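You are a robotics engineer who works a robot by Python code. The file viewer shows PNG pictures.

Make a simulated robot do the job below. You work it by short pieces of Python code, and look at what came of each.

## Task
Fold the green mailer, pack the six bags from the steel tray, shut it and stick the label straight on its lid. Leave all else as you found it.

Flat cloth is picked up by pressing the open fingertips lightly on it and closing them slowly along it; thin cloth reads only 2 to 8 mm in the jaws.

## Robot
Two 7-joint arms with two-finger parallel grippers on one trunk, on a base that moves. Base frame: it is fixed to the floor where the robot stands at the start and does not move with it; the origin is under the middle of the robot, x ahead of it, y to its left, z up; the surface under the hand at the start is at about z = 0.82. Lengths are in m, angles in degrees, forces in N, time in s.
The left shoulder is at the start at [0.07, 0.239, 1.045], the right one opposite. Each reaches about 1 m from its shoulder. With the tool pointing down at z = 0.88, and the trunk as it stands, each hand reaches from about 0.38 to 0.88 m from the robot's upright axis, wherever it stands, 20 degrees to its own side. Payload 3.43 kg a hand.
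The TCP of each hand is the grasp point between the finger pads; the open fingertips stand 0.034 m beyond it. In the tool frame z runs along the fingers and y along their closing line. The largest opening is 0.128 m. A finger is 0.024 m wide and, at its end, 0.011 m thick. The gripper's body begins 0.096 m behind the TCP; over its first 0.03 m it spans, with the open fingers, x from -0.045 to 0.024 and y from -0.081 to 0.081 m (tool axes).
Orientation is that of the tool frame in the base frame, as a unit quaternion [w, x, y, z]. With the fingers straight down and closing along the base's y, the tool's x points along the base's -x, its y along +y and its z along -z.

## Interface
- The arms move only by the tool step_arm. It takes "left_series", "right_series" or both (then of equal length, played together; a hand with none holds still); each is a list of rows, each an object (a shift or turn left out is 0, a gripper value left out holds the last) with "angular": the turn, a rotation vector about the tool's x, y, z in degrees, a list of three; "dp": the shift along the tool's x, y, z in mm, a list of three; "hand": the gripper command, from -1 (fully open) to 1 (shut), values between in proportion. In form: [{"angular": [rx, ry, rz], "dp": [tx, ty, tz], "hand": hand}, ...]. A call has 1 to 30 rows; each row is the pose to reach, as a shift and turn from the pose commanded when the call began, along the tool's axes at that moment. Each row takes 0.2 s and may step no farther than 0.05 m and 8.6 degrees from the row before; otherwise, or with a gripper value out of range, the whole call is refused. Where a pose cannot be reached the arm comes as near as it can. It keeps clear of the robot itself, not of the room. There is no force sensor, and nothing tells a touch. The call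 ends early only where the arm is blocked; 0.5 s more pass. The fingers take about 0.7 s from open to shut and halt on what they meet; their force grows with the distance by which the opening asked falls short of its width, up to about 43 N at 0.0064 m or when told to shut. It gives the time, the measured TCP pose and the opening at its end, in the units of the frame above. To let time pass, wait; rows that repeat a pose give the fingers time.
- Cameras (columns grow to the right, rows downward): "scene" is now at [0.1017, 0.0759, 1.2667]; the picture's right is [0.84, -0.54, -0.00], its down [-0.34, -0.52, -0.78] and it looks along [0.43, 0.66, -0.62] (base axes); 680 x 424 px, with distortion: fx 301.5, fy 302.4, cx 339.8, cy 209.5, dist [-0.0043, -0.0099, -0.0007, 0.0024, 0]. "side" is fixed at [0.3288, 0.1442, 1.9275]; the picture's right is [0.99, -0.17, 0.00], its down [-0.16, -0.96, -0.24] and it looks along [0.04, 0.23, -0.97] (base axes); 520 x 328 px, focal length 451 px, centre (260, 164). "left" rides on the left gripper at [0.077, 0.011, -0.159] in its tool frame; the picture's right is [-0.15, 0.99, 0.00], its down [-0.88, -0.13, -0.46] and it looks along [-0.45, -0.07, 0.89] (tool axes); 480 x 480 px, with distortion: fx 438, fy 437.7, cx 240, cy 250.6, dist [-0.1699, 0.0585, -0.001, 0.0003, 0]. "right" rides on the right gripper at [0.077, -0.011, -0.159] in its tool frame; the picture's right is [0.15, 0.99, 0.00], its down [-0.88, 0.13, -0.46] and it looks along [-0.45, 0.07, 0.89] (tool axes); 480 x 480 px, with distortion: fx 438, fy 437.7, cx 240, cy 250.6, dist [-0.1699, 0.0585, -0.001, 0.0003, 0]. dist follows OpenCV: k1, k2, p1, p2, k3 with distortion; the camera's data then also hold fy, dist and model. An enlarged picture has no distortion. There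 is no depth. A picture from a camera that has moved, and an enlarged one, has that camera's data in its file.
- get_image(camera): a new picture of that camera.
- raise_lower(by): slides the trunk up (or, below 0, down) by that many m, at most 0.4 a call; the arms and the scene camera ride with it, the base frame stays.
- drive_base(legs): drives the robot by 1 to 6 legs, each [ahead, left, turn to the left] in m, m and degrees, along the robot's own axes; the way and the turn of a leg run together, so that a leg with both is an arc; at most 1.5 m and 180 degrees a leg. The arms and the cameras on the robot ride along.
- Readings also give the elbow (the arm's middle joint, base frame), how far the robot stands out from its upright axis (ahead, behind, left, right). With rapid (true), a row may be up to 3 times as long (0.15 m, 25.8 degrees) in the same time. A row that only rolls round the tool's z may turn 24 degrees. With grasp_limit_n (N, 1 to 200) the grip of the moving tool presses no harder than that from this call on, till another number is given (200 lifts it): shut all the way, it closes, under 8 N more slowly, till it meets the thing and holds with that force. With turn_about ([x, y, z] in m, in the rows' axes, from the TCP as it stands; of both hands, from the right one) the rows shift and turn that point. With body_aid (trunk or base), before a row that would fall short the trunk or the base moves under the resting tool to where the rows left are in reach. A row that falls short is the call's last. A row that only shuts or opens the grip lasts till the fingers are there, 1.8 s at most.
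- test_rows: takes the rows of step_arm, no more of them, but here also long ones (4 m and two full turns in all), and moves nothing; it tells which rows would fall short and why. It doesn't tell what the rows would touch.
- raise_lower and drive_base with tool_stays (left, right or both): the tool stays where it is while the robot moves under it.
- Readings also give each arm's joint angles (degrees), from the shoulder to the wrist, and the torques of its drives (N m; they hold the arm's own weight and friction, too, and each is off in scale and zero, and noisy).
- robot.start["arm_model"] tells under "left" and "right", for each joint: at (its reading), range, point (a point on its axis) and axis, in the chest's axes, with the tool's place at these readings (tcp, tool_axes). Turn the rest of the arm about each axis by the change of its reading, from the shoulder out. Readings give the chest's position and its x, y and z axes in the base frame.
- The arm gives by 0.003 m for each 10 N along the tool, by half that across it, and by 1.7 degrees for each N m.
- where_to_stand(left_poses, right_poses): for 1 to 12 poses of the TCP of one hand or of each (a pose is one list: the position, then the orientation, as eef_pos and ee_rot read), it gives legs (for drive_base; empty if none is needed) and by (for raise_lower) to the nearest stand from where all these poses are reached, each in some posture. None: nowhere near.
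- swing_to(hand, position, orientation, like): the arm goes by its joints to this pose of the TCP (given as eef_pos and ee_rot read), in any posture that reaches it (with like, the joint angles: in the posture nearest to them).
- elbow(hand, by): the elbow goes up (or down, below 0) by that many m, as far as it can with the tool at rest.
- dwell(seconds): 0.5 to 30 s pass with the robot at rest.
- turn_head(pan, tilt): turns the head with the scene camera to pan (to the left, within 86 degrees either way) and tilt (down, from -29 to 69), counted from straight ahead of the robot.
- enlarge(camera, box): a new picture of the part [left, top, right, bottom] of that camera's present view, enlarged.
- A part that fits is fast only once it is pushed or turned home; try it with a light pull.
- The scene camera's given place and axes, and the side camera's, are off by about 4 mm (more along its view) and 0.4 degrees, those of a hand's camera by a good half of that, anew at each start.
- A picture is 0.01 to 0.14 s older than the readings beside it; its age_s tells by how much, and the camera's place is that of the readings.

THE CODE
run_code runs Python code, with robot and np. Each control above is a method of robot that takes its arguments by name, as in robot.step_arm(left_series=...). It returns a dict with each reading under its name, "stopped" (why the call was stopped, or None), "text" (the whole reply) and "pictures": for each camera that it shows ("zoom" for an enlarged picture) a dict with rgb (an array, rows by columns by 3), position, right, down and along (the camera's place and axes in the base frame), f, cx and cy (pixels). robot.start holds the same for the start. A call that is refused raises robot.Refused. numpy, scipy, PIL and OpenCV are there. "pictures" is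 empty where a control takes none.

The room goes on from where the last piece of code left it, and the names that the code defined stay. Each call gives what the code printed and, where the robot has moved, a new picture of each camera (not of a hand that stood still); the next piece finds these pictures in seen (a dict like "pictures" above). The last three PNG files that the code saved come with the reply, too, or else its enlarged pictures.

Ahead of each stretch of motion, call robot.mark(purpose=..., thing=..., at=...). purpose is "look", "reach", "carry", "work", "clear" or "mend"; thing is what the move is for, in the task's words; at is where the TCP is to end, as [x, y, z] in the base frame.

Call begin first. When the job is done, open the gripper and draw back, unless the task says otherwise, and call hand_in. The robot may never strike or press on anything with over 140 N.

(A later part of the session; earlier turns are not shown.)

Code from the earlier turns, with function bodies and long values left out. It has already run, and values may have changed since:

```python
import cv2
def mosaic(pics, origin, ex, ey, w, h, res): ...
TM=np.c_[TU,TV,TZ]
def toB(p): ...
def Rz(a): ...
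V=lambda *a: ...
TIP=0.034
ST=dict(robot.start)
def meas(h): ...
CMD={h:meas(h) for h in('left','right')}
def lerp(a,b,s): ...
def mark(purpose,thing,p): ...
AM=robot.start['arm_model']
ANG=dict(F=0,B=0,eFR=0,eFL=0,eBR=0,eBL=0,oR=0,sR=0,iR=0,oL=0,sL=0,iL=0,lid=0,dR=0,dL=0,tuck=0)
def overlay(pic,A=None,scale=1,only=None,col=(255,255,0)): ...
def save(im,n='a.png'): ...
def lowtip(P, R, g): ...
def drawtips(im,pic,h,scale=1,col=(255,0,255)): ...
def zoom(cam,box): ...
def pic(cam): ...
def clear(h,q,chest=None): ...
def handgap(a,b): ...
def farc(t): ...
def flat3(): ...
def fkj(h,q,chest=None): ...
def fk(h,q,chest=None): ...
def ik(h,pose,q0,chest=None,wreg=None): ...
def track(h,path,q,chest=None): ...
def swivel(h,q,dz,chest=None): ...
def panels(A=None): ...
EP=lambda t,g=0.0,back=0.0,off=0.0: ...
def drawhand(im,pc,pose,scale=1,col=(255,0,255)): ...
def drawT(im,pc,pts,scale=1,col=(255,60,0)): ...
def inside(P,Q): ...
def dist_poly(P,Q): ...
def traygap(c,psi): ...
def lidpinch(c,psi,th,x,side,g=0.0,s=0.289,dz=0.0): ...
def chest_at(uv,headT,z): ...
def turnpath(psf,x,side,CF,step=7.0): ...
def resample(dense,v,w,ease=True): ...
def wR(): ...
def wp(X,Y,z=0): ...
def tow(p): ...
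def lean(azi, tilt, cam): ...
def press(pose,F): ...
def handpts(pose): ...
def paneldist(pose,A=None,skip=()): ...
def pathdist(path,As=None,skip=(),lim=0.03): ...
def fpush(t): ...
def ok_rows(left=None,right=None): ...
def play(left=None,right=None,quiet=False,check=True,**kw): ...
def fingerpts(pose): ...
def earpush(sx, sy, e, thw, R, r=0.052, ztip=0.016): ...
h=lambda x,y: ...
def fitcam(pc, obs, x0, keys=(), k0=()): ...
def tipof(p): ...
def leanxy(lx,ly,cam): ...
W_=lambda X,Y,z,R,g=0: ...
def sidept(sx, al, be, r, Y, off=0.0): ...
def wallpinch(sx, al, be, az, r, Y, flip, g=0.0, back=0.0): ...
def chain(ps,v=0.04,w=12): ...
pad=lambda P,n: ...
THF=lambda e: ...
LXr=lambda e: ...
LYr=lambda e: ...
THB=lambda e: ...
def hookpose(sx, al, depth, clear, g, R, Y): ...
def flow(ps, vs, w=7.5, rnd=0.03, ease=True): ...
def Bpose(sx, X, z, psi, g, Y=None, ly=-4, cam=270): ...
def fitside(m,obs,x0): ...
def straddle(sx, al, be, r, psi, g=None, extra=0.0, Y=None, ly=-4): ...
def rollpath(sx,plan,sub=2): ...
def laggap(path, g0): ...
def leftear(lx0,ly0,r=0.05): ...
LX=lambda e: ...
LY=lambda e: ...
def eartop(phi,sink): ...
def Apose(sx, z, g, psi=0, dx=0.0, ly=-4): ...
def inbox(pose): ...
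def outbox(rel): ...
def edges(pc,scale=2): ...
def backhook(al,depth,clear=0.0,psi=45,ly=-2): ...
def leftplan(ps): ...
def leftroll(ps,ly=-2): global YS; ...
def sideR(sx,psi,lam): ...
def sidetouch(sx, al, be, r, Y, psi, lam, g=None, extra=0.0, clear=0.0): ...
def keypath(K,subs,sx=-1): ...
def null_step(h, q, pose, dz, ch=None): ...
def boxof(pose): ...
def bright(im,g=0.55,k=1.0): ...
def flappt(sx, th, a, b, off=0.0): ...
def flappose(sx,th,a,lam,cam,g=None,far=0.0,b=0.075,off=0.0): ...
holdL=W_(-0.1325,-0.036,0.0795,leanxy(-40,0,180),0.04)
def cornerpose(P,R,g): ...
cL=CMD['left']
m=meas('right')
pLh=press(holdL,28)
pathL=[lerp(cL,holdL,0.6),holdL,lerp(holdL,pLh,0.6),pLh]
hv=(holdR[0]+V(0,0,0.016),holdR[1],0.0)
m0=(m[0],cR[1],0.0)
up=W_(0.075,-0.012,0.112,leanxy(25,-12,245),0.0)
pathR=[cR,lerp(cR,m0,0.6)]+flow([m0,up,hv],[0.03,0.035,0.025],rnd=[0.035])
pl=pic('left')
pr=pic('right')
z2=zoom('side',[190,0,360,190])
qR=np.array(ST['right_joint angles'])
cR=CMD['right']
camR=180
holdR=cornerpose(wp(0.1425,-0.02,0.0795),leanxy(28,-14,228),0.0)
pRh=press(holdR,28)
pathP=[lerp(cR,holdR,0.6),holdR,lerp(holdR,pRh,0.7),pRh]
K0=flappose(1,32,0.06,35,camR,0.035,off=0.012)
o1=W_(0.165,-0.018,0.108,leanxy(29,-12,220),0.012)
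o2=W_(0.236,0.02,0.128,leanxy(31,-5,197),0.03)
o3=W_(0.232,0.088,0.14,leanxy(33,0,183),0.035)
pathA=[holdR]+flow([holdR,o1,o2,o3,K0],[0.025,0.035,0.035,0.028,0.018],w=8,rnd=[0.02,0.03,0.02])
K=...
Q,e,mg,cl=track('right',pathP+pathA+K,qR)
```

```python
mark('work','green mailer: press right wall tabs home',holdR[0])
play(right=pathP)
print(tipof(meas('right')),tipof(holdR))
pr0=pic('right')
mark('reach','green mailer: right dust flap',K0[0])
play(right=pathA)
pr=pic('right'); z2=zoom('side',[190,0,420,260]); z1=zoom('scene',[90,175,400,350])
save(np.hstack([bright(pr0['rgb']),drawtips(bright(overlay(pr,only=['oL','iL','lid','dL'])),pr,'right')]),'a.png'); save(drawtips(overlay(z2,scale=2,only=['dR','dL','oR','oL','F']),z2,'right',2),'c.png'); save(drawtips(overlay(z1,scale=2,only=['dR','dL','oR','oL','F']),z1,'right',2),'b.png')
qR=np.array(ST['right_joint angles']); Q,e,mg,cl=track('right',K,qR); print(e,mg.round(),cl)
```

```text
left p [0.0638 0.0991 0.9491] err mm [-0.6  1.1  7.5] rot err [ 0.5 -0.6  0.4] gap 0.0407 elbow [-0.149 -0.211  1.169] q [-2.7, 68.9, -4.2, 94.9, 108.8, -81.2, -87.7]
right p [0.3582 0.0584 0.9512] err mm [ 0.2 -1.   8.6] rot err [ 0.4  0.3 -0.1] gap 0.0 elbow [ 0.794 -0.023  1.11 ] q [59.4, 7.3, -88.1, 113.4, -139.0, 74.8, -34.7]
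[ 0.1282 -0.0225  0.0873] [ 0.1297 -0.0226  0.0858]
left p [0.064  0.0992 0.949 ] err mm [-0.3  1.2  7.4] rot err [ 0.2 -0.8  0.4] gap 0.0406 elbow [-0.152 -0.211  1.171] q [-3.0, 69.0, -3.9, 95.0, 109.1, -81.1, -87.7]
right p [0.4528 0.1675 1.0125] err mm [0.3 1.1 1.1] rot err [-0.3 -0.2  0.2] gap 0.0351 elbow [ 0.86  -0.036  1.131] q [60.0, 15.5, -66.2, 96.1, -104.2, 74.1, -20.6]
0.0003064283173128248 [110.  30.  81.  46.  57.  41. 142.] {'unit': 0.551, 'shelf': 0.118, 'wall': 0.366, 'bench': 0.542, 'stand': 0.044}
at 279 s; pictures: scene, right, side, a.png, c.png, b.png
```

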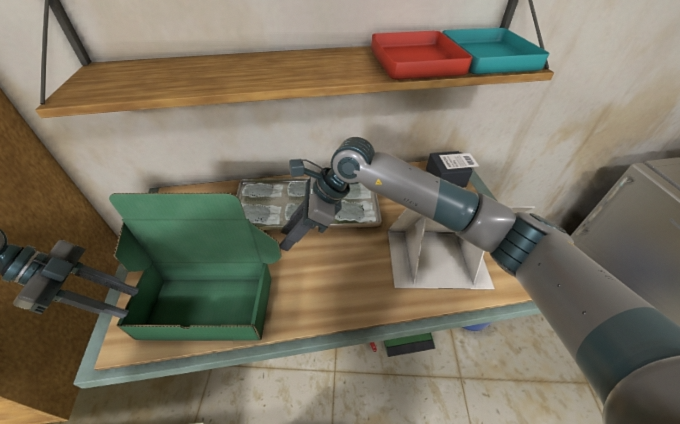

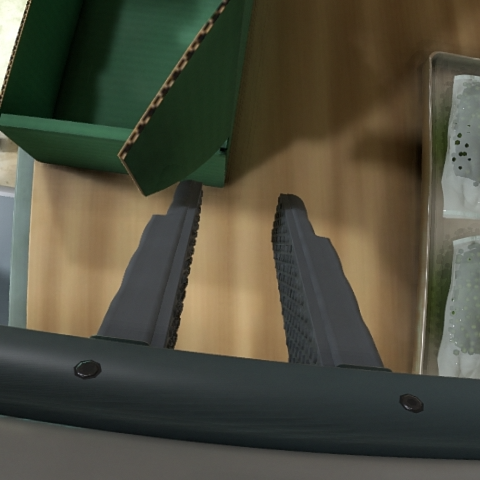

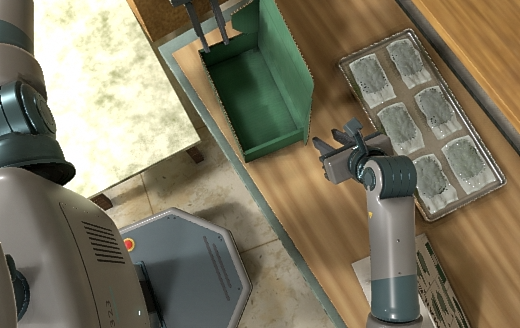

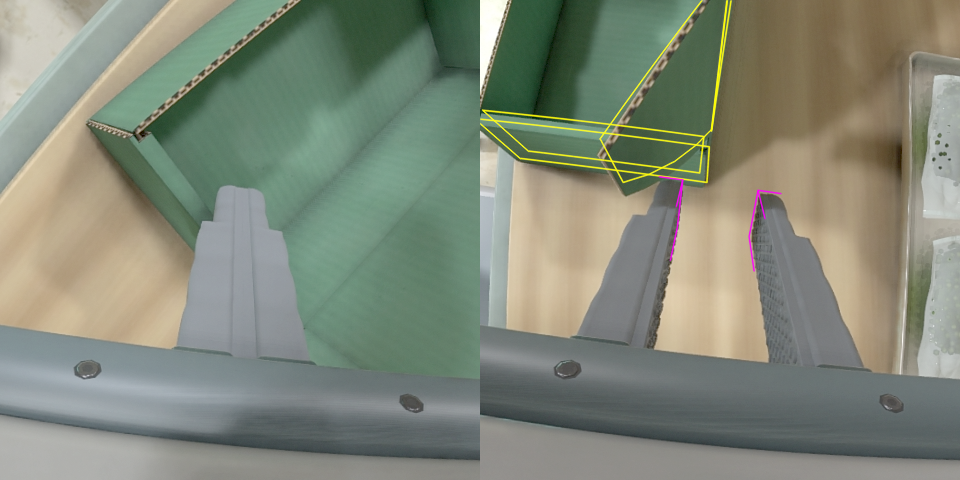

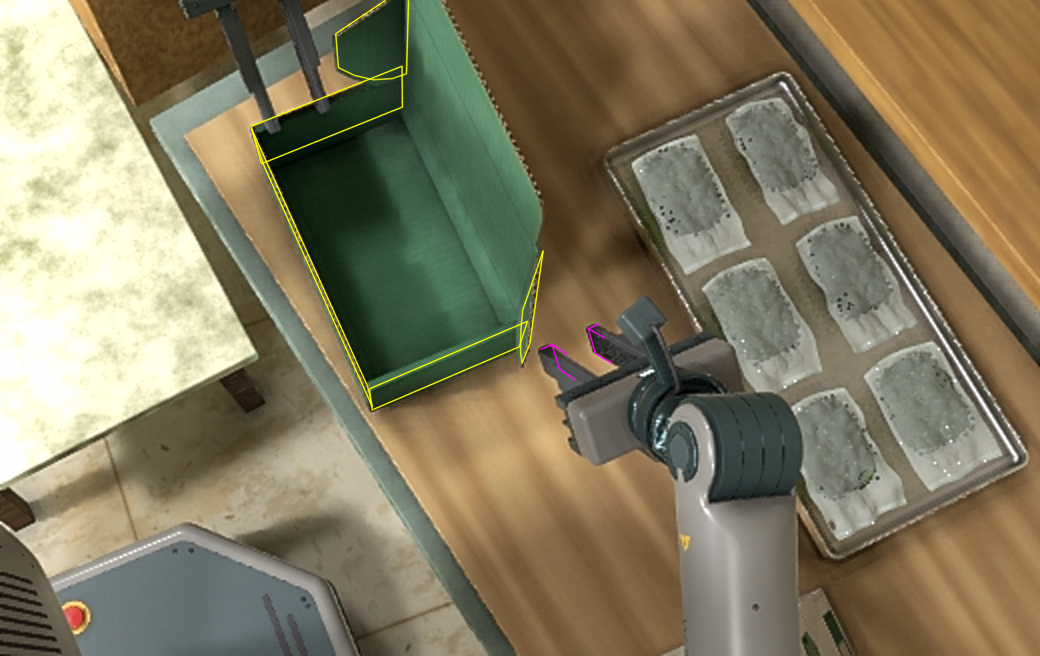

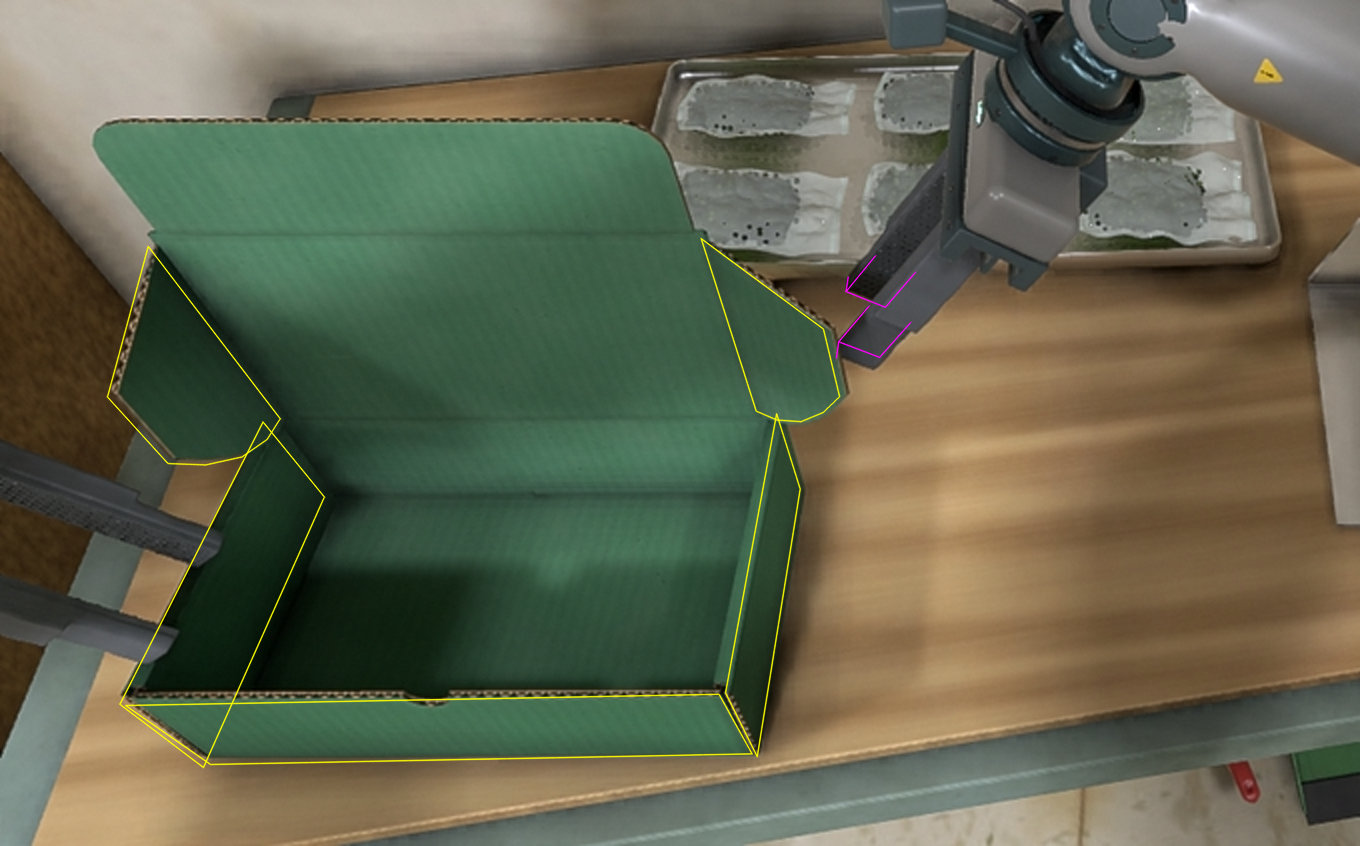

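```python
dx=wR()@V(0.002,0,0)
Ks=[(k[0]+dx,k[1],k[2]) for k in K[1:]]
path=laggap([lerp(CMD['right'],Ks[0],0.5)]+Ks,CMD['right'][2])
print([round(float(p[2]),4) for p in path])
mark('work','green mailer: fold right dust flap',Ks[-1][0])
play(right=path,grasp_limit_n=12)
pr=pic('right'); z2=zoom('side',[190,0,420,260]); z1=zoom('scene',[90,175,400,350]); A={'dL':169.5}
save(drawtips(bright(overlay(pr,A,scale=2,only=['oL','iL','lid','dL'])),pr,'right',2),'a.png'); save(overlay(z2,A,scale=2,only=['dR','dL','oR','oL','F']),'c.png'); save(overlay(z1,A,scale=2,only=['dR','dL','oR','oL','F']),'b.png')
```

```text
[0.035, 0.0365, 0.038, 0.05, 0.06, 0.0598, 0.0533, 0.043, 0.0315, 0.0206, 0.013]
left p [0.0641 0.0993 0.9489] err mm [-0.3  1.3  7.3] rot err [ 0.2 -0.7  0.2] gap 0.0406 elbow [-0.152 -0.211  1.171] q [-3.0, 69.0, -4.0, 95.1, 109.1, -81.1, -87.7]
right p [0.3425 0.1705 1.0018] err mm [-0.2  1.3  1.8] rot err [-0.1 -0.  -0.4] gap 0.0118 elbow [ 0.798 -0.058  1.063] q [50.0, 8.0, -62.9, 90.3, -104.9, 55.8, -29.0]
at 283 s; pictures: scene, right, side, a.png, c.png, b.png
```

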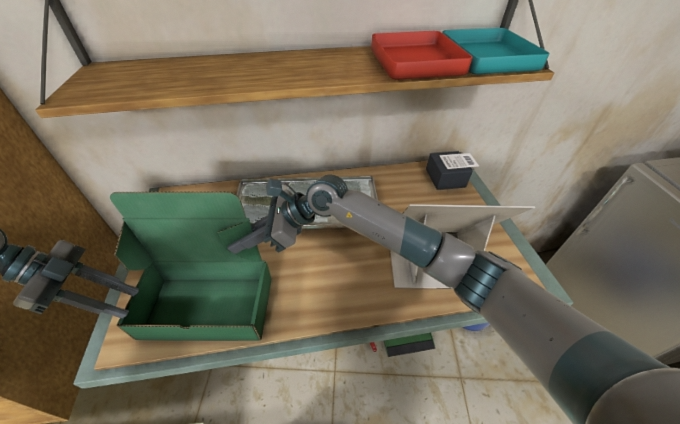

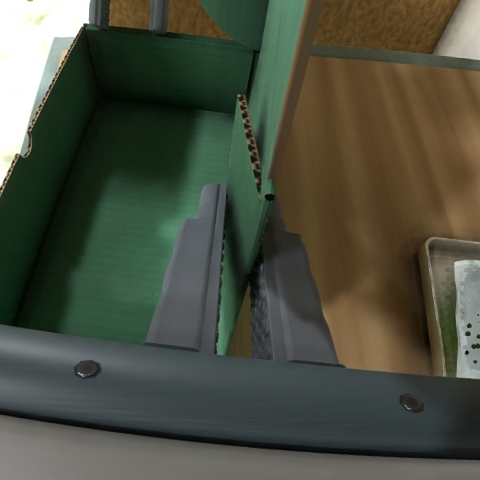

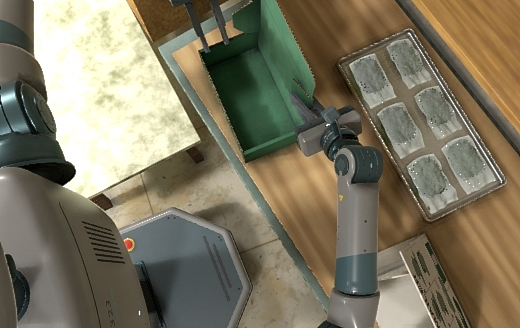

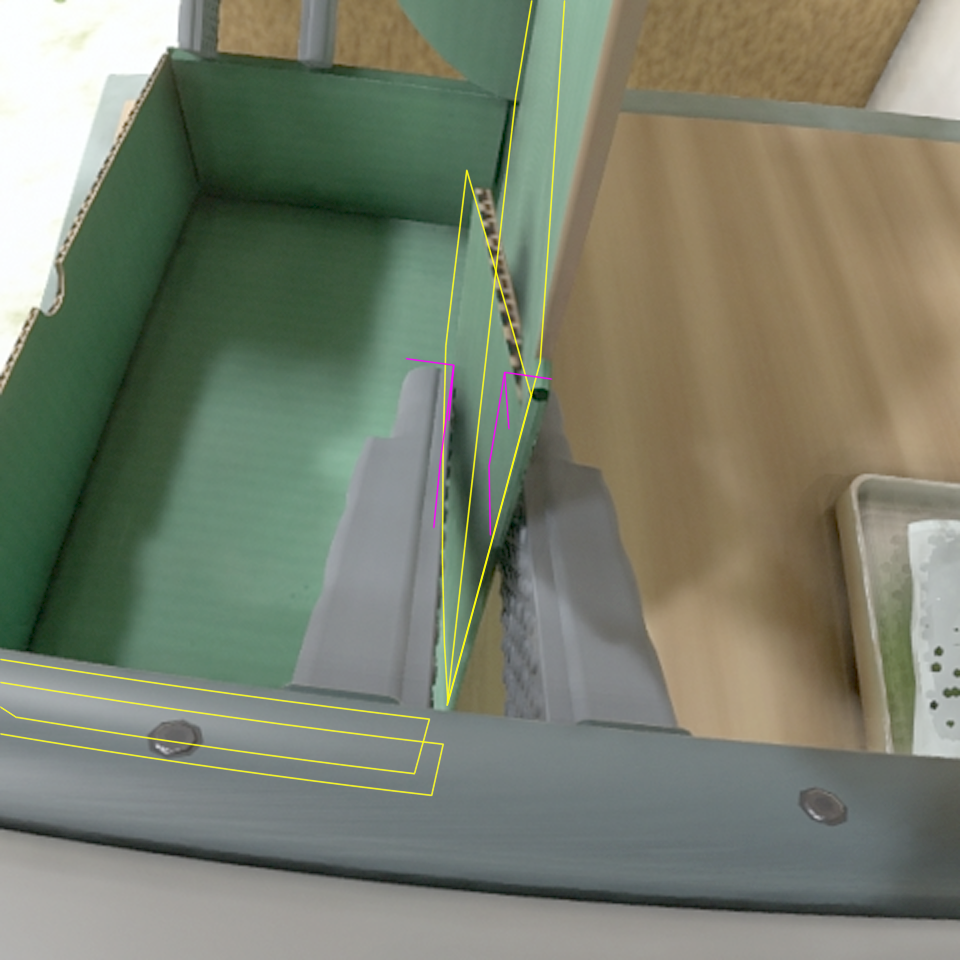

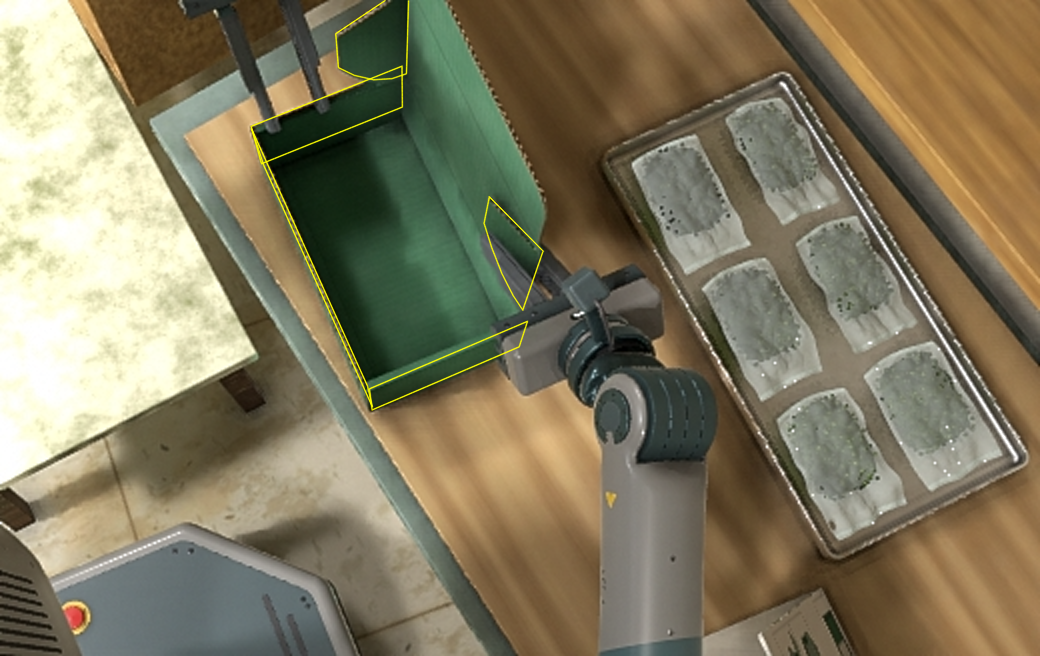

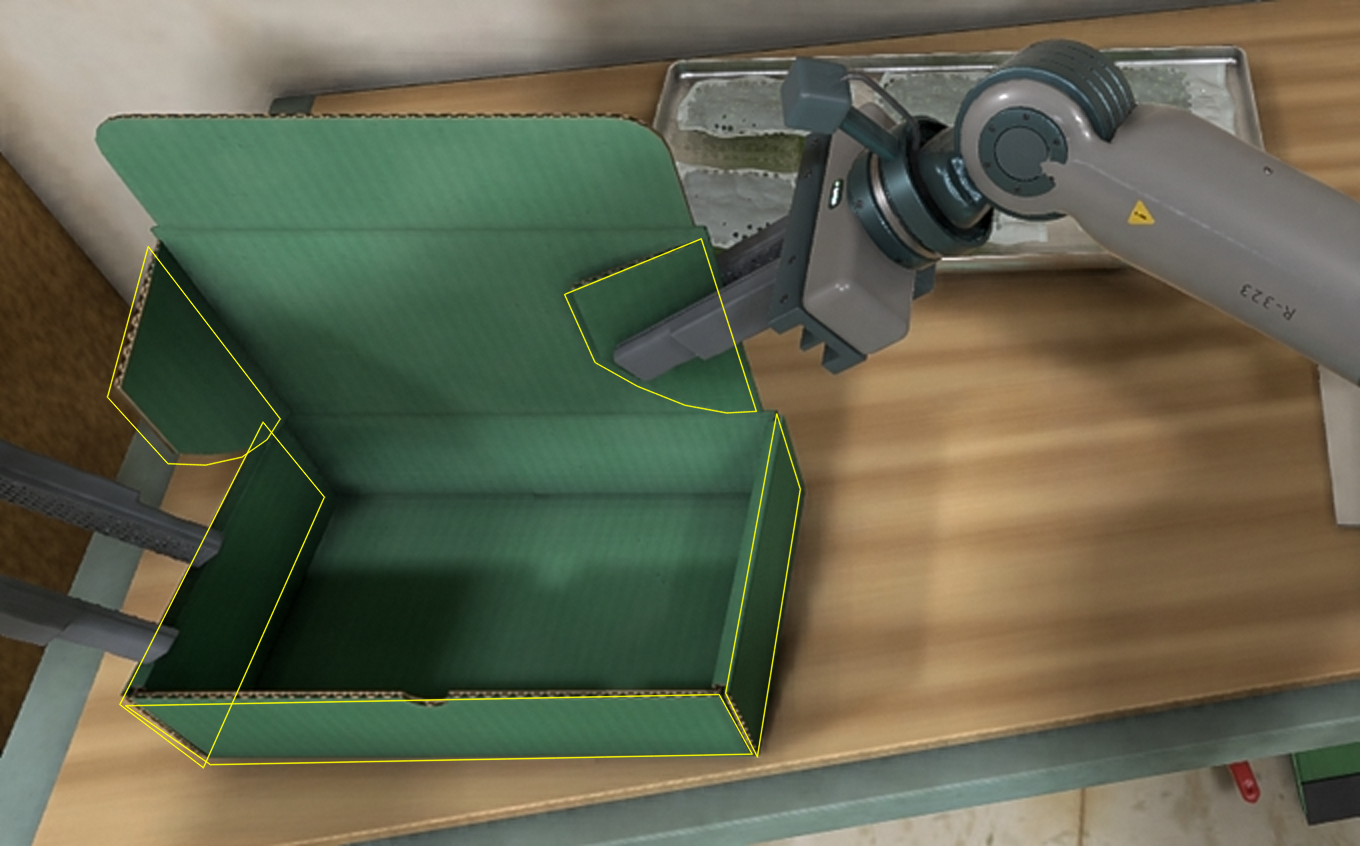

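```python
zs=[zoom('side',b) for b in ([330,20,470,110],[345,75,485,165],[375,135,520,230])]
def topview(pics,u0,v1,w,hh,res,z):
    return mosaic(pics,toB([u0,v1,z]),TM[:,0],TM[:,1],w,hh,res)
im=topview(zs,0.24,0.59,0.53,0.31,0.0004,0.842)
im=bright(im,0.8)
for u in np.arange(0.25,0.77,0.05):
    x=int(round((u-0.24)/0.0004)); cv2.line(im,(x,0),(x,10),(255,255,0),1); cv2.putText(im,'%.2f'%u,(x-15,24),0,0.4,(255,255,0),1)
for v in np.arange(0.30,0.59,0.05):
    y=int(round((0.59-v)/0.0004)); cv2.line(im,(0,y),(10,y),(255,255,0),1); cv2.putText(im,'%.2f'%v,(12,y+4),0,0.4,(255,255,0),1)
save(im,'a.png'); print(im.shape); print(ST['time'] if 'time' in ST else ST.keys())
z3=zoom('scene',[330,170,390,230]); save(cv2.resize(z3['rgb'],None,fx=1.5,fy=1.5),'b.png')
print({k:ST[k] for k in ST if 'stand' in k or 'chest' in k or 'robot' in k})
```

```text
(775, 1325, 3)
283.4
{'robot x, y, heading': [-0.0067, 0.1542, 13.2], 'stands out': [0.626, 0.299, 0.721, 0.344], 'chest position': [-0.0065, 0.1559, 1.3273], 'chest axes': [[0.9733, 0.2295, -0.0021], [-0.2295, 0.9733, -0.0009], [0.0018, 0.0013, 1.0]]}
at 283 s; pictures: a.png, b.png
```

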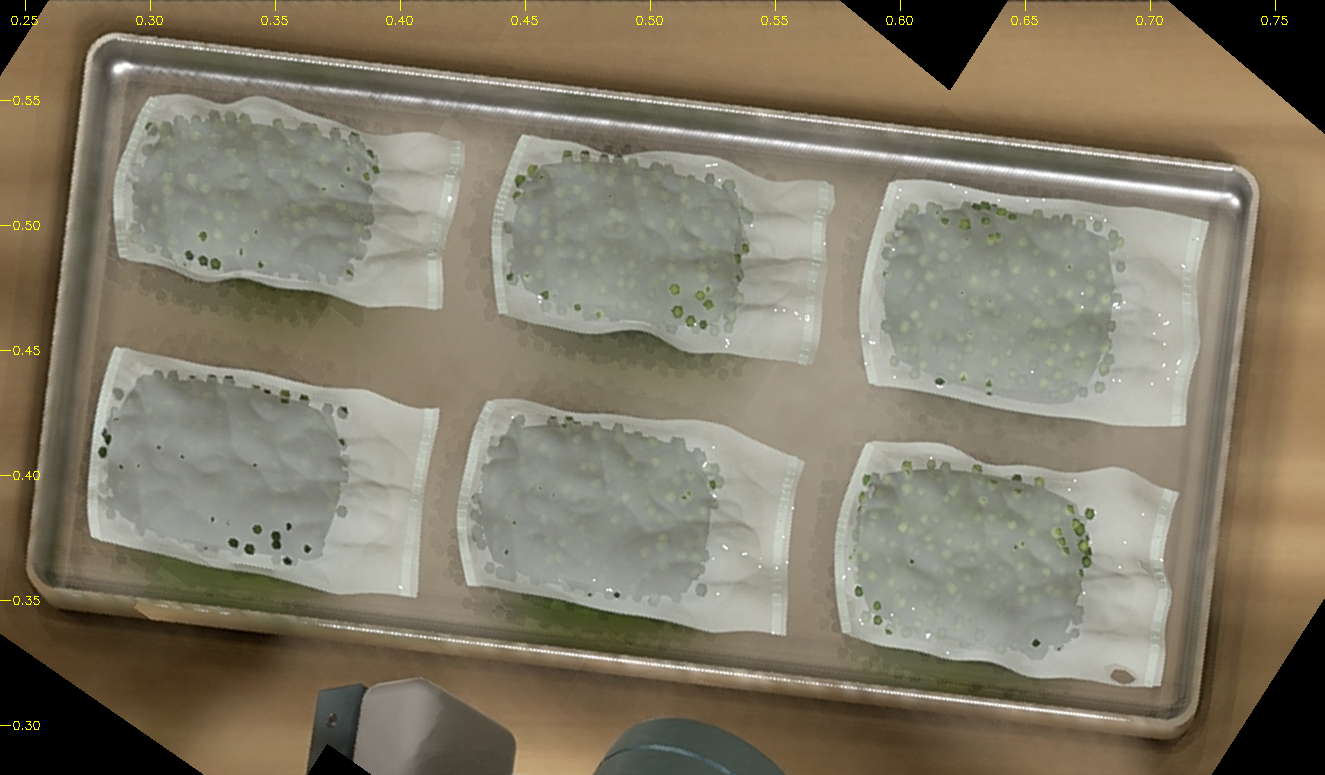

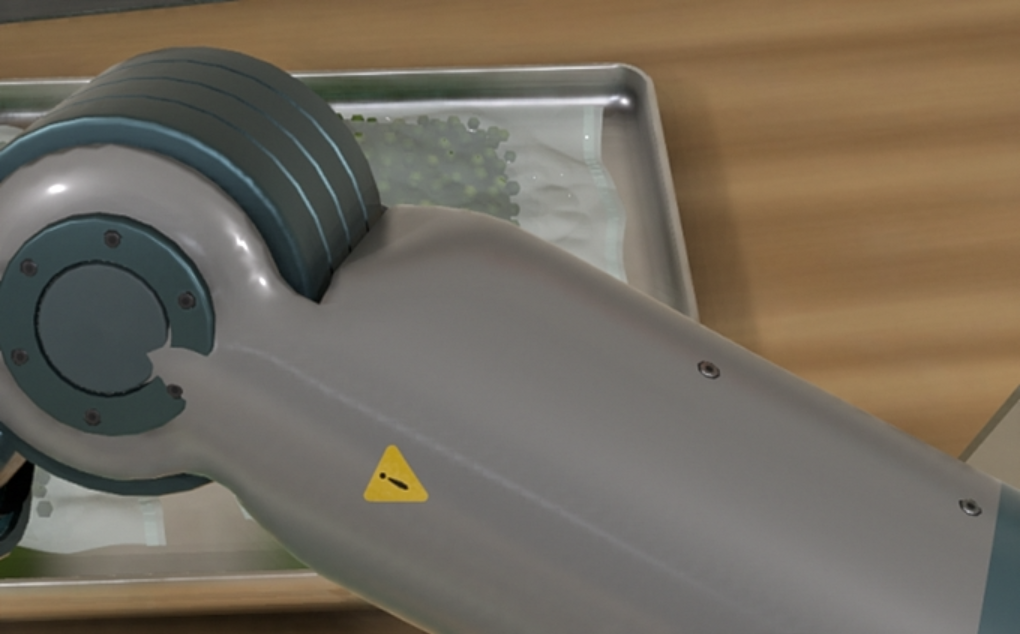

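```python
zlab1=zoom('scene',[415,140,495,195]); save(cv2.resize(zlab1['rgb'],None,fx=2,fy=2,interpolation=cv2.INTER_CUBIC),'a.png')
BAG={'A':(0.341,0.514),'B':(0.490,0.493),'C':(0.640,0.471),'D':(0.330,0.405),'E':(0.477,0.387),'F':(0.628,0.366)}
def bagpose(uv,z,lx=0,ly=0,g=0.088,yaw=-7.0):
    R=Rz(yaw)@wR().T@leanxy(lx,ly,180); return lowtip(V(uv[0],uv[1],z),R,g)
qR=np.array(ST['right_joint angles']); qL=np.array(ST['left_joint angles'])
def placepose(X,Y,z,lx,ly,g=0.06,cam=270): return W_(X,Y,z,leanxy(lx,ly,cam),g)
mR=meas('right'); mL=meas('left')
for (u,v,hd,z) in [(0.464,-0.27,-10,1.327),(0.47,-0.32,10,1.327),(0.47,-0.34,20,1.327),(0.47,-0.31,20,1.327),(0.47,-0.33,30,1.327),(0.47,-0.33,30,1.25)]:
    ch=chest_at((u,v),hd,z); qr,e0=ik('right',mR,qR,ch); ql,e1=ik('left',mL,qL,ch)
    print((u,v,hd,z),'R',qr.round(),round(e0,3),round(clear('right',qr,ch)['stand'],3),'L',ql.round(),round(e1,3))
    pre=W_(0.25,0.1,0.12,leanxy(25,0,180),0.08)
    for k in 'FCA':
        for lx in ((0,) if k!='A' else (10,25)):
            Q,e,mg,cl=track('right',chain([mR,pre,bagpose(BAG[k],0.88,lx),bagpose(BAG[k],0.837,lx)]),qr,ch); print('   ',k,lx,round(e,3),Q[-1].round(),fk('right',Q[-1],ch)[0][3].round(2),cl['shelf'],cl['stand'])
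```

```text
(0.464, -0.27, -10, 1.327) R [  42.   14.  -68.  116. -122.   58.   -8.] 0.0 0.01 L [-49.  64.  33. 114. 108. -76. -89.] 0.0
    F 0 0.0 [  64.   15.  -81.   74. -115.   85.  -35.] [0.86 0.12 1.15] 0.017 -0.03
    C 0 0.0 [  69.   -0.  -79.   34. -111.   79.  -58.] [0.75 0.16 1.18] -0.0 -0.03
    A 10 0.581 [  69.  -23.  -85.   18. -103.   59.  -51.] [0.58 0.14 1.2 ] 0.001 -0.034
    A 25 0.385 [ 69. -23. -89.  11. -80.  54. -66.] [0.58 0.14 1.19] 0.01 -0.038
(0.47, -0.32, 10, 1.327) R [  38.   32.  -58.  122. -125.   54.   -1.] 0.0 -0.012 L [ 25.  53. -26.  98.  98. -94. -82.] 0.0
    F 0 0.0 [  58.   38.  -71.   83. -115.   86.  -31.] [0.87 0.14 1.15] 0.017 -0.045
    C 0 0.0 [  64.   27.  -70.   52. -113.   82.  -50.] [0.79 0.18 1.17] -0.0 -0.045
    A 10 0.469 [  72.  -12.  -69.    2. -108.   68.  -61.] [0.51 0.16 1.21] -0.005 -0.045
    A 25 0.234 [  68.   -2.  -64.   17. -100.   64.  -63.] [0.58 0.18 1.18] 0.013 -0.045
(0.47, -0.34, 20, 1.327) R [  33.   43.  -51.  126. -127.   50.    3.] 0.0 -0.028 L [  40.   38.  -35.   87.   92. -101.  -84.] 0.0
    F 0 0.0 [  51.   50.  -64.   87. -114.   85.  -30.] [0.88 0.14 1.15] 0.017 -0.042
    C 0 0.0 [  59.   40.  -64.   59. -113.   83.  -48.] [0.81 0.18 1.16] -0.0 -0.042
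    A 10 0.226 [  70.    5.  -66.   17. -109.   71.  -54.] [0.54 0.19 1.19] -0.005 -0.042
    A 25 0.0 [  66.   10.  -56.   20. -103.   65.  -63.] [0.58 0.2  1.17] 0.013 -0.042
(0.47, -0.31, 20, 1.327) R [  31.   43.  -52.  130. -132.   52.    8.] 0.0 -0.034 L [  36.   41.  -34.   93.   94. -100.  -83.] 0.0
    F 0 0.0 [  49.   52.  -63.   94. -114.   85.  -26.] [0.89 0.16 1.15] 0.017 -0.047
    C 0 0.0 [  56.   44.  -63.   68. -113.   84.  -43.] [0.83 0.2  1.16] -0.0 -0.047
    A 10 0.0 [  68.    7.  -64.   25. -113.   73.  -49.] [0.55 0.22 1.18] 0.001 -0.047
    A 25 0.0 [  61.   18.  -58.   42. -106.   67.  -49.] [0.64 0.22 1.14] 0.013 -0.047
(0.47, -0.33, 30, 1.327) R [  22.   55.  -45.  134. -134.   46.   13.] 0.0 -0.032 L [  47.   26.  -42.   79.   89. -104.  -87.] 0.0
    F 0 0.0 [  38.   64.  -54.   97. -112.   81.  -25.] [0.89 0.16 1.17] 0.017 -0.01
    C 0 0.0 [  47.   56.  -54.   72. -111.   82.  -42.] [0.83 0.2  1.16] -0.0 -0.01
    A 10 0.0 [  63.   24.  -58.   41. -115.   76.  -42.] [0.59 0.24 1.16] 0.001 -0.01
    A 25 0.0 [  56.   32.  -52.   52. -106.   67.  -46.] [0.66 0.23 1.13] 0.013 -0.01
(0.47, -0.33, 30, 1.25) R [  31.   56.  -42.  140. -127.   54.   18.] 0.0 -0.037 L [  51.   28.  -41.   85.   94. -108.  -79.] 0.0
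    F 0 0.0 [  44.   67.  -52.  102. -107.   88.  -23.] [0.9  0.17 1.13] 0.017 -0.041
    C 0 0.0 [  52.   59.  -52.   78. -109.   90.  -40.] [0.85 0.2  1.12] -0.0 -0.041
    A 10 0.0 [  66.   28.  -58.   51. -113.   84.  -37.] [0.61 0.25 1.11] 0.001 -0.041
    A 25 0.0 [  59.   35.  -51.   60. -106.   74.  -39.] [0.67 0.24 1.08] 0.013 -0.041
at 283 s; pictures: a.png
```

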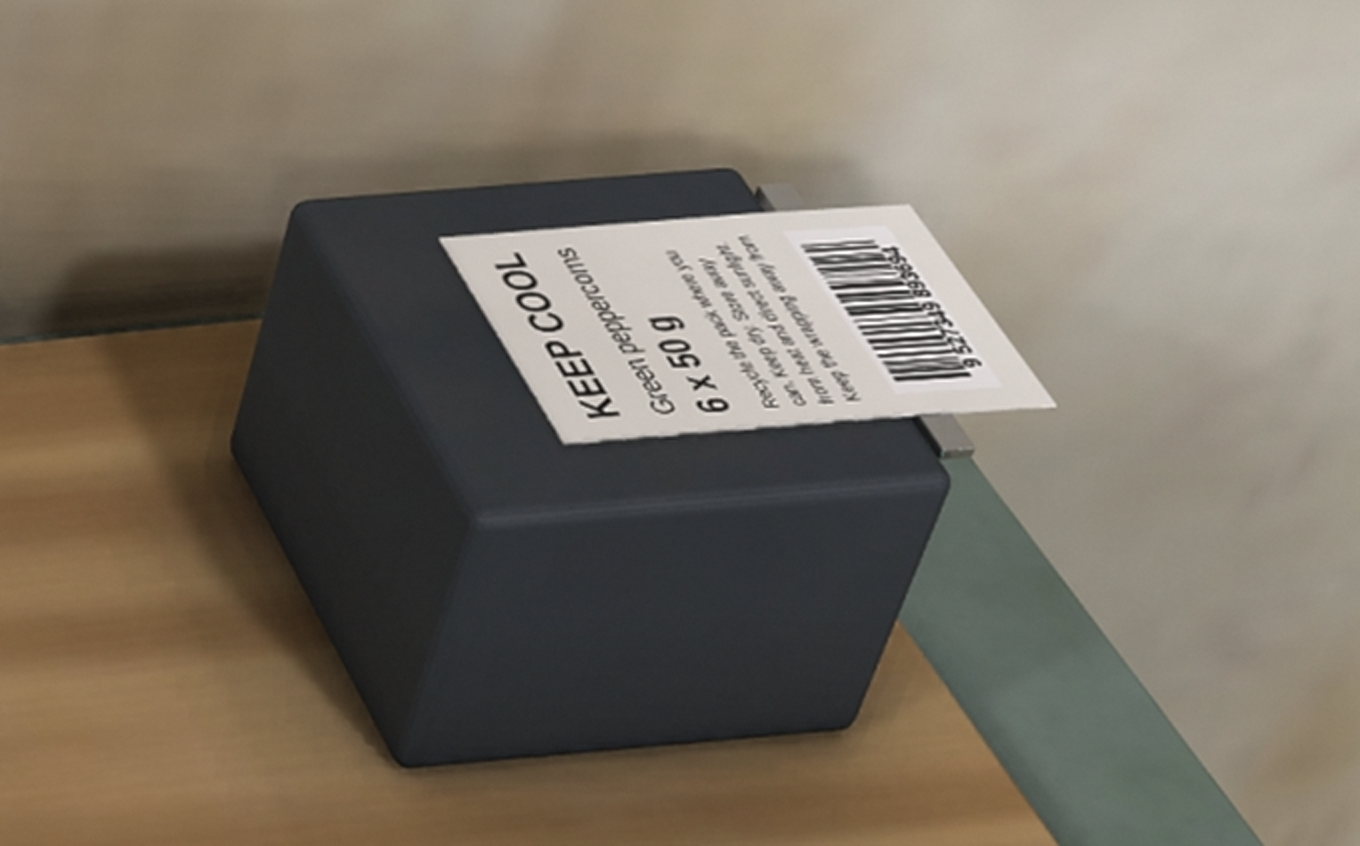

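```python
ANG['dL']=93.0
print(np.linalg.norm(fk('right',qR)[0][5]-fk('right',qR)[0][7]), np.linalg.norm(np.diff(fk('right',qR)[0],axis=0),axis=1).round(3))
LX={'A':18,'D':15,'B':8,'E':5,'C':-8,'F':-8}
def cyc(k,X,lx=None):
    lx=LX[k] if lx is None else lx
    g=bagpose(BAG[k],0.837,lx); l=bagpose(BAG[k],0.868,lx)
    w1=lowtip(V(0.5+(BAG[k][0]-0.5)*0.4,0.29,0.885),leanxy(8,-12,200),0.07)
    w2=W_(0.26,0.03,0.125,leanxy(10,-14,232),0.07); w3=W_(0.14,-0.055,0.13,leanxy(10,-14,258),0.07)
    a=placepose(X,-0.025,0.125,8 if X<0 else 0,-14); p=placepose(X,-0.012,0.01,8 if X<0 else 0,-14)
    return [w2,w1,l,g,l,w1,w2,w3,a,p,a,w3,w2]
pre=W_(0.26,0.03,0.125,leanxy(10,-14,232),0.07)
def armlid(h,q,ch):
    P=panels(); pts=np.array([P['tuck'][i]*(1-s)+P['tuck'][j]*s for i,j in((0,7),(7,5),(5,4),(4,2),(2,1)) for s in np.linspace(0,1,6)])
    F=fk(h,q,ch)[0]; return min(np.linalg.norm(pts-(F[3]+(F[5]-F[3])*s),axis=1).min()-0.048 for s in np.linspace(0,1,10))
def scan(u,v,hd,z,dz):
    qr=qR.copy(); ql=qL.copy(); u0,v0,h0=0.464,-0.411,-10
    Q,e,mg,cl=track('right',chain([mR,pre],0.04,12),qr); qr=Q[-1]
    for s in np.linspace(0,1,7)[1:]:
        ch=chest_at((u0+(u-u0)*s,v0+(v-v0)*s),h0+(hd-h0)*s,1.327+(z-1.327)*s); qr,_=ik('right',pre,qr,ch); ql,e1=ik('left',mL,ql,ch)
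    qr=null_step('right',qr,pre,dz,ch); el=fk('right',qr,ch)[0][3]
    out=[]
    for k,X in(('F',-0.08),('C',0.08),('A',-0.08)):
        Q,e,mg,cl=track('right',chain(cyc(k,X),0.06,15),qr,ch); out.append((k,round(e,2),int(mg.min()),int(mg.argmin())+1,cl['shelf'],cl['stand'],round(min(armlid('right',q,ch) for q in Q[::2]),2)))
    print((u,v,hd,z,dz),'el',el.round(2),'L',ql.round().astype(int),round(e1,2),out)
import time; t0=time.time()
for (u,v,hd,z) in [(0.46,-0.30,15,1.327),(0.46,-0.33,30,1.327),(0.46,-0.35,45,1.327)]:
    for dz in(-0.12,-0.06,0,0.12): scan(u,v,hd,z,dz)
print(time.time()-t0)
```

```text
0.235909374099328 [0.076 0.129 0.302 0.113 0.229 0.055 0.181]
(0.46, -0.3, 15, 1.327, -0.12) el [0.78 0.18 1.11] L [ 28  48 -29  99  96 -97 -80] 0.0 [('F', 0.29, 0, 4, 0.04, -0.012, np.float64(0.0)), ('C', 0.29, 0, 4, 0.026, -0.012, np.float64(0.04)), ('A', 0.29, 0, 4, 0.028, -0.02, np.float64(0.0))]
(0.46, -0.3, 15, 1.327, -0.06) el [0.78 0.18 1.11] L [ 28  48 -29  99  96 -97 -80] 0.0 [('F', 0.29, 0, 4, 0.04, -0.012, np.float64(0.0)), ('C', 0.29, 0, 4, 0.026, -0.012, np.float64(0.04)), ('A', 0.29, 0, 4, 0.028, -0.02, np.float64(0.0))]
(0.46, -0.3, 15, 1.327, 0) el [0.79 0.21 1.17] L [ 28  48 -29  99  96 -97 -80] 0.0 [('F', 0.29, 0, 4, 0.039, 0.008, np.float64(0.0)), ('C', 0.29, 0, 4, 0.014, 0.009, np.float64(0.04)), ('A', 0.29, 0, 4, 0.022, 0.008, np.float64(0.0))]
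(0.46, -0.3, 15, 1.327, 0.12) el [0.79 0.21 1.16] L [ 28  48 -29  99  96 -97 -80] 0.0 [('F', 0.29, 0, 4, 0.04, 0.008, np.float64(0.0)), ('C', 0.29, 0, 4, 0.017, 0.008, np.float64(0.04)), ('A', 0.29, 0, 4, 0.023, 0.008, np.float64(0.0))]
(0.46, -0.33, 30, 1.327, -0.12) el [0.78 0.25 1.24] L [  46   26  -42   81   89 -104  -86] 0.0 [('F', 0.55, 0, 4, 0.017, 0.067, np.float64(-0.02)), ('C', 0.55, 0, 4, -0.018, 0.068, np.float64(0.02)), ('A', 0.55, 0, 4, 0.001, 0.067, np.float64(-0.02))]
(0.46, -0.33, 30, 1.327, -0.06) el [0.78 0.25 1.24] L [  46   26  -42   81   89 -104  -86] 0.0 [('F', 0.55, 0, 4, 0.017, 0.067, np.float64(-0.02)), ('C', 0.55, 0, 4, -0.018, 0.068, np.float64(0.02)), ('A', 0.55, 0, 4, 0.001, 0.067, np.float64(-0.02))]
(0.46, -0.33, 30, 1.327, 0) el [0.78 0.24 1.23] L [  46   26  -42   81   89 -104  -86] 0.0 [('F', 0.55, 0, 4, 0.019, 0.066, np.float64(-0.02)), ('C', 0.55, 0, 4, -0.014, 0.066, np.float64(0.02)), ('A', 0.55, 0, 4, 0.005, 0.065, np.float64(-0.02))]
(0.46, -0.33, 30, 1.327, 0.12) el [0.77 0.25 1.27] L [  46   26  -42   81   89 -104  -86] 0.0 [('F', 0.55, 0, 4, 0.012, 0.069, np.float64(-0.02)), ('C', 0.55, 0, 4, -0.026, 0.07, np.float64(0.02)), ('A', 0.55, 0, 4, -0.008, 0.07, np.float64(-0.02))]
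(0.46, -0.35, 45, 1.327, -0.12) el [0.78 0.25 1.32] L [  57    4  -51   57   84 -105  -98] 0.0 [('F', 0.81, 0, 4, -0.002, 0.08, np.float64(-0.02)), ('C', 0.81, 0, 4, -0.044, 0.075, np.float64(0.0)), ('A', 0.81, 0, 4, -0.047, 0.134, np.float64(-0.02))]
(0.46, -0.35, 45, 1.327, -0.06) el [0.78 0.25 1.32] L [  57    4  -51   57   84 -105  -98] 0.0 [('F', 0.81, 0, 4, -0.002, 0.08, np.float64(-0.02)), ('C', 0.81, 0, 4, -0.044, 0.075, np.float64(0.0)), ('A', 0.81, 0, 4, -0.047, 0.134, np.float64(-0.02))]
(0.46, -0.35, 45, 1.327, 0) el [0.79 0.24 1.31] L [  57    4  -51   57   84 -105  -98] 0.0 [('F', 0.81, 0, 4, -0.002, 0.08, np.float64(-0.02)), ('C', 0.81, 0, 4, -0.044, 0.075, np.float64(0.0)), ('A', 0.81, 0, 4, -0.047, 0.131, np.float64(-0.02))]
(0.46, -0.35, 45, 1.327, 0.12) el [0.78 0.25 1.32] L [  57    4  -51   57   84 -105  -98] 0.0 [('F', 0.81, 0, 4, -0.002, 0.08, np.float64(-0.02)), ('C', 0.81, 0, 4, -0.044, 0.075, np.float64(0.0)), ('A', 0.81, 0, 4, -0.047, 0.136, np.float64(-0.02))]
13.935786485671997
at 283 s; pictures: none, as the robot has not moved
```

```python
print(fk('right',qR)[0].round(3)); print([ (k,v) for k,v in robot.start.items() if k not in('pictures','arm_model','text')][:30])
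def swivel_range(h,pose,q0,ch,n=14):
    # sweep the elbow both ways; list of (elbow, q, clearances)
    q,e=ik(h,pose,q0,ch)
    if e>0.01: return []
    out=[]; lo,hi=np.array(AM[h]['range']).T
    for sg in(1,-1):
        qq=q.copy(); prev=None
        for i in range(n):
            P,R,Ax=fkj(h,qq,ch); J=np.r_[np.cross(Ax,P[7]-P[:7]).T,Ax.T]; nv=np.linalg.svd(J)[2][-1]
            if prev is None: nv=nv*np.sign((fkj(h,qq+nv*0.1,ch)[0][3][2]-P[3][2]))*sg
            elif nv@prev<0: nv=-nv
            prev=nv; out.append((P[3],qq.copy(),clear(h,qq,ch)))
            qq,e=ik(h,pose,qq+nv*9,ch)
            if e>0.01 or (np.minimum(qq-lo,hi-qq)<1).any(): break
    return out
q0=V(64,15,-81,74,-115,85,-35)
t0=time.time()
for (u,v,hd,z) in [(0.45,-0.27,-5,1.327),(0.45,-0.30,5,1.327),(0.45,-0.33,15,1.327),(0.45,-0.36,25,1.327),(0.45,-0.29,10,1.40)]:
    ch=chest_at((u,v),hd,z); print((u,v,hd,z),'shoulder',fk('right',q0,ch)[0][1].round(2))
    for k,lx in(('A',35),('B',30),('C',0),('C',30),('F',0),('F',25)):
        S=swivel_range('right',bagpose(BAG[k],0.868,lx),q0,ch)
        if not S: print('   ',k,lx,'out of reach'); continue
        b=max(S,key=lambda s:min(s[2]['shelf'],s[2]['stand'])); ok=[s[0][2] for s in S if min(s[2]['shelf'],s[2]['stand'])>0.025]
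        print('   ',k,lx,'best',b[0].round(2),b[1].round().astype(int),round(b[2]['shelf'],3),round(b[2]['stand'],3),'ok z',(round(min(ok),2),round(max(ok),2)) if ok else None)
print(time.time()-t0)
```

```text
[[ 0.637 -0.373  1.328]
 [ 0.712 -0.386  1.327]
 [ 0.746 -0.293  1.246]
 [ 0.799 -0.058  1.064]
 [ 0.721  0.022  1.073]
 [ 0.537  0.143  1.135]
 [ 0.491  0.148  1.105]
 [ 0.342  0.167  1.004]]
[('stopped', None), ('time', 0.0), ('left_eef_pos', [0.4198, 0.6207, 0.9875]), ('left_ee_rot', [-0.001, 0.0, 1.0, 0.0]), ('left_finger_gap', 0.1281), ('left_joint angles', [4.7, 99.8, 13.6, 100.4, 103.2, -105.8, 13.0]), ('left_joint torques', [9.53, 22.36, 8.58, -3.13, -0.29, 0.09, 0.27]), ('left_elbow', [0.0944, 0.6583, 1.1289]), ('right_eef_pos', [0.5213, 0.0135, 0.9949]), ('right_ee_rot', [-0.001, 0.0, 1.0, -0.001]), ('right_finger_gap', 0.1281), ('right_joint angles', [93.6, 10.9, -64.4, 99.8, -81.5, 115.1, -88.4]), ('right_joint torques', [24.88, -0.03, 9.19, -0.61, -0.07, 0.44, 0.27]), ('right_elbow', [0.4962, -0.2933, 1.087]), ('trunk travel left (down, up)', [-0.525, 0.415]), ('robot x, y, heading', [-0.0029, -0.0017, 0.0]), ('stands out', [0.587, 0.299, 0.732, 0.359]), ('chest position', [0.0033, 0.0016, 1.0443]), ('chest axes', [[1.0, 0.0, -0.0033], [0.0, 1.0, -0.0022], [0.0033, 0.0022, 1.0]]), ('head pan, tilt', [57.0, 38.1])]
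(0.45, -0.27, -5, 1.327) shoulder [ 0.69 -0.22  1.33]
    A 35 out of reach
    B 30 best [0.76 0.17 1.17] [ 68   8 -77  44 -85  64 -62] 0.043 0.039 ok z (np.float64(1.16), np.float64(1.2))
    C 0 best [0.79 0.17 1.17] [  67   12  -72   51 -115   86  -52] 0.027 0.039 ok z (np.float64(1.16), np.float64(1.17))
    C 30 best [0.88 0.14 1.19] [ 69  25 -83  53 -76  64 -69] 0.041 0.047 ok z (np.float64(1.18), np.float64(1.21))
    F 0 best [0.88 0.14 1.18] [  69   25  -85   83 -109   84  -30] 0.039 0.041 ok z (np.float64(1.18), np.float64(1.25))
    F 25 best [0.95 0.1  1.21] [ 72  36 -93  85 -86  56 -45] 0.059 0.06 ok z (np.float64(1.19), np.float64(1.33))
(0.45, -0.3, 5, 1.327) shoulder [ 0.68 -0.21  1.33]
    A 35 best [0.58 0.18 1.17] [  63   -9   -1   19 -149   72  -76] 0.047 0.094 ok z (np.float64(1.17), np.float64(1.2))
    B 30 best [0.77 0.18 1.17] [ 67  21 -75  50 -84  63 -59] 0.041 0.045 ok z (np.float64(1.08), np.float64(1.2))
    C 0 best [0.79 0.17 1.16] [  63   23  -63   56 -119   89  -51] 0.033 0.03 ok z (np.float64(1.16), np.float64(1.17))
    C 30 best [0.88 0.14 1.18] [ 65  36 -75  57 -79  65 -67] 0.045 0.04 ok z (np.float64(1.17), np.float64(1.22))
    F 0 best [0.88 0.15 1.19] [  67   36  -83   86 -108   83  -29] 0.039 0.051 ok z (np.float64(1.17), np.float64(1.23))
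    F 25 best [0.95 0.11 1.22] [ 70  48 -92  87 -85  54 -45] 0.057 0.06 ok z (np.float64(1.19), np.float64(1.33))
(0.45, -0.33, 15, 1.327) shoulder [ 0.66 -0.2   1.33]
    A 35 best [0.57 0.17 1.13] [  57    0    6   33 -151   80  -74] 0.071 0.086 ok z (np.float64(1.12), np.float64(1.2))
    B 30 best [0.78 0.18 1.17] [ 63  33 -67  54 -87  64 -58] 0.045 0.039 ok z (np.float64(1.07), np.float64(1.19))
    C 0 best [0.8  0.17 1.16] [  61   36  -60   59 -116   88  -50] 0.031 0.036 ok z (np.float64(1.16), np.float64(1.16))
    C 30 best [0.88 0.14 1.19] [ 62  48 -73  59 -75  63 -68] 0.04 0.05 ok z (np.float64(1.18), np.float64(1.22))
    F 0 best [0.88 0.14 1.18] [  61   48  -74   88 -109   84  -29] 0.039 0.044 ok z (np.float64(1.17), np.float64(1.24))
    F 25 best [0.95 0.1  1.22] [ 63  60 -84  89 -85  55 -46] 0.057 0.06 ok z (np.float64(1.19), np.float64(1.33))
(0.45, -0.36, 25, 1.327) shoulder [ 0.64 -0.2   1.33]
    A 35 best [0.56 0.16 1.1 ] [  53   11    7   40 -146   83  -72] 0.081 0.085 ok z (np.float64(1.1), np.float64(1.19))
    B 30 best [0.78 0.18 1.18] [ 59  46 -65  56 -83  62 -59] 0.04 0.047 ok z (np.float64(1.06), np.float64(1.2))
    C 0 best [0.79 0.17 1.16] [  54   47  -51   61 -116   88  -51] 0.032 0.031 ok z (np.float64(1.16), np.float64(1.18))
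    C 30 best [0.87 0.14 1.18] [ 51  58 -59  59 -77  66 -70] 0.043 0.041 ok z (np.float64(1.17), np.float64(1.22))
    F 0 best [0.87 0.14 1.19] [  53   59  -65   90 -108   83  -31] 0.039 0.047 ok z (np.float64(1.18), np.float64(1.25))
    F 25 best [0.94 0.09 1.21] [ 45  70 -63  89 -85  57 -49] 0.059 0.06 ok z (np.float64(1.19), np.float64(1.34))
(0.45, -0.29, 10, 1.4) shoulder [ 0.67 -0.18  1.4 ]
    A 35 best [0.57 0.18 1.19] [  55   -6    6   25 -153   71  -79] 0.037 0.115 ok z (np.float64(1.19), np.float64(1.2))
    B 30 best [0.76 0.18 1.18] [ 54  24 -56  51 -99  65 -61] 0.041 0.043 ok z (np.float64(1.17), np.float64(1.2))
    C 0 best [0.79 0.17 1.17] [  52   27  -50   58 -129   88  -53] 0.027 0.037 ok z (np.float64(1.17), np.float64(1.17))
    C 30 best [0.87 0.14 1.19] [ 50  39 -56  57 -91  66 -70] 0.042 0.044 ok z (np.float64(1.18), np.float64(1.22))
    F 0 best [0.87 0.14 1.2 ] [  53   40  -71   86 -117   82  -30] 0.039 0.056 ok z (np.float64(1.18), np.float64(1.23))
    F 25 best [0.94 0.1  1.22] [ 51  52 -73  86 -95  55 -47] 0.057 0.06 ok z (np.float64(1.19), np.float64(1.33))
2.5527703762054443
at 283 s; pictures: none, as the robot has not moved
```

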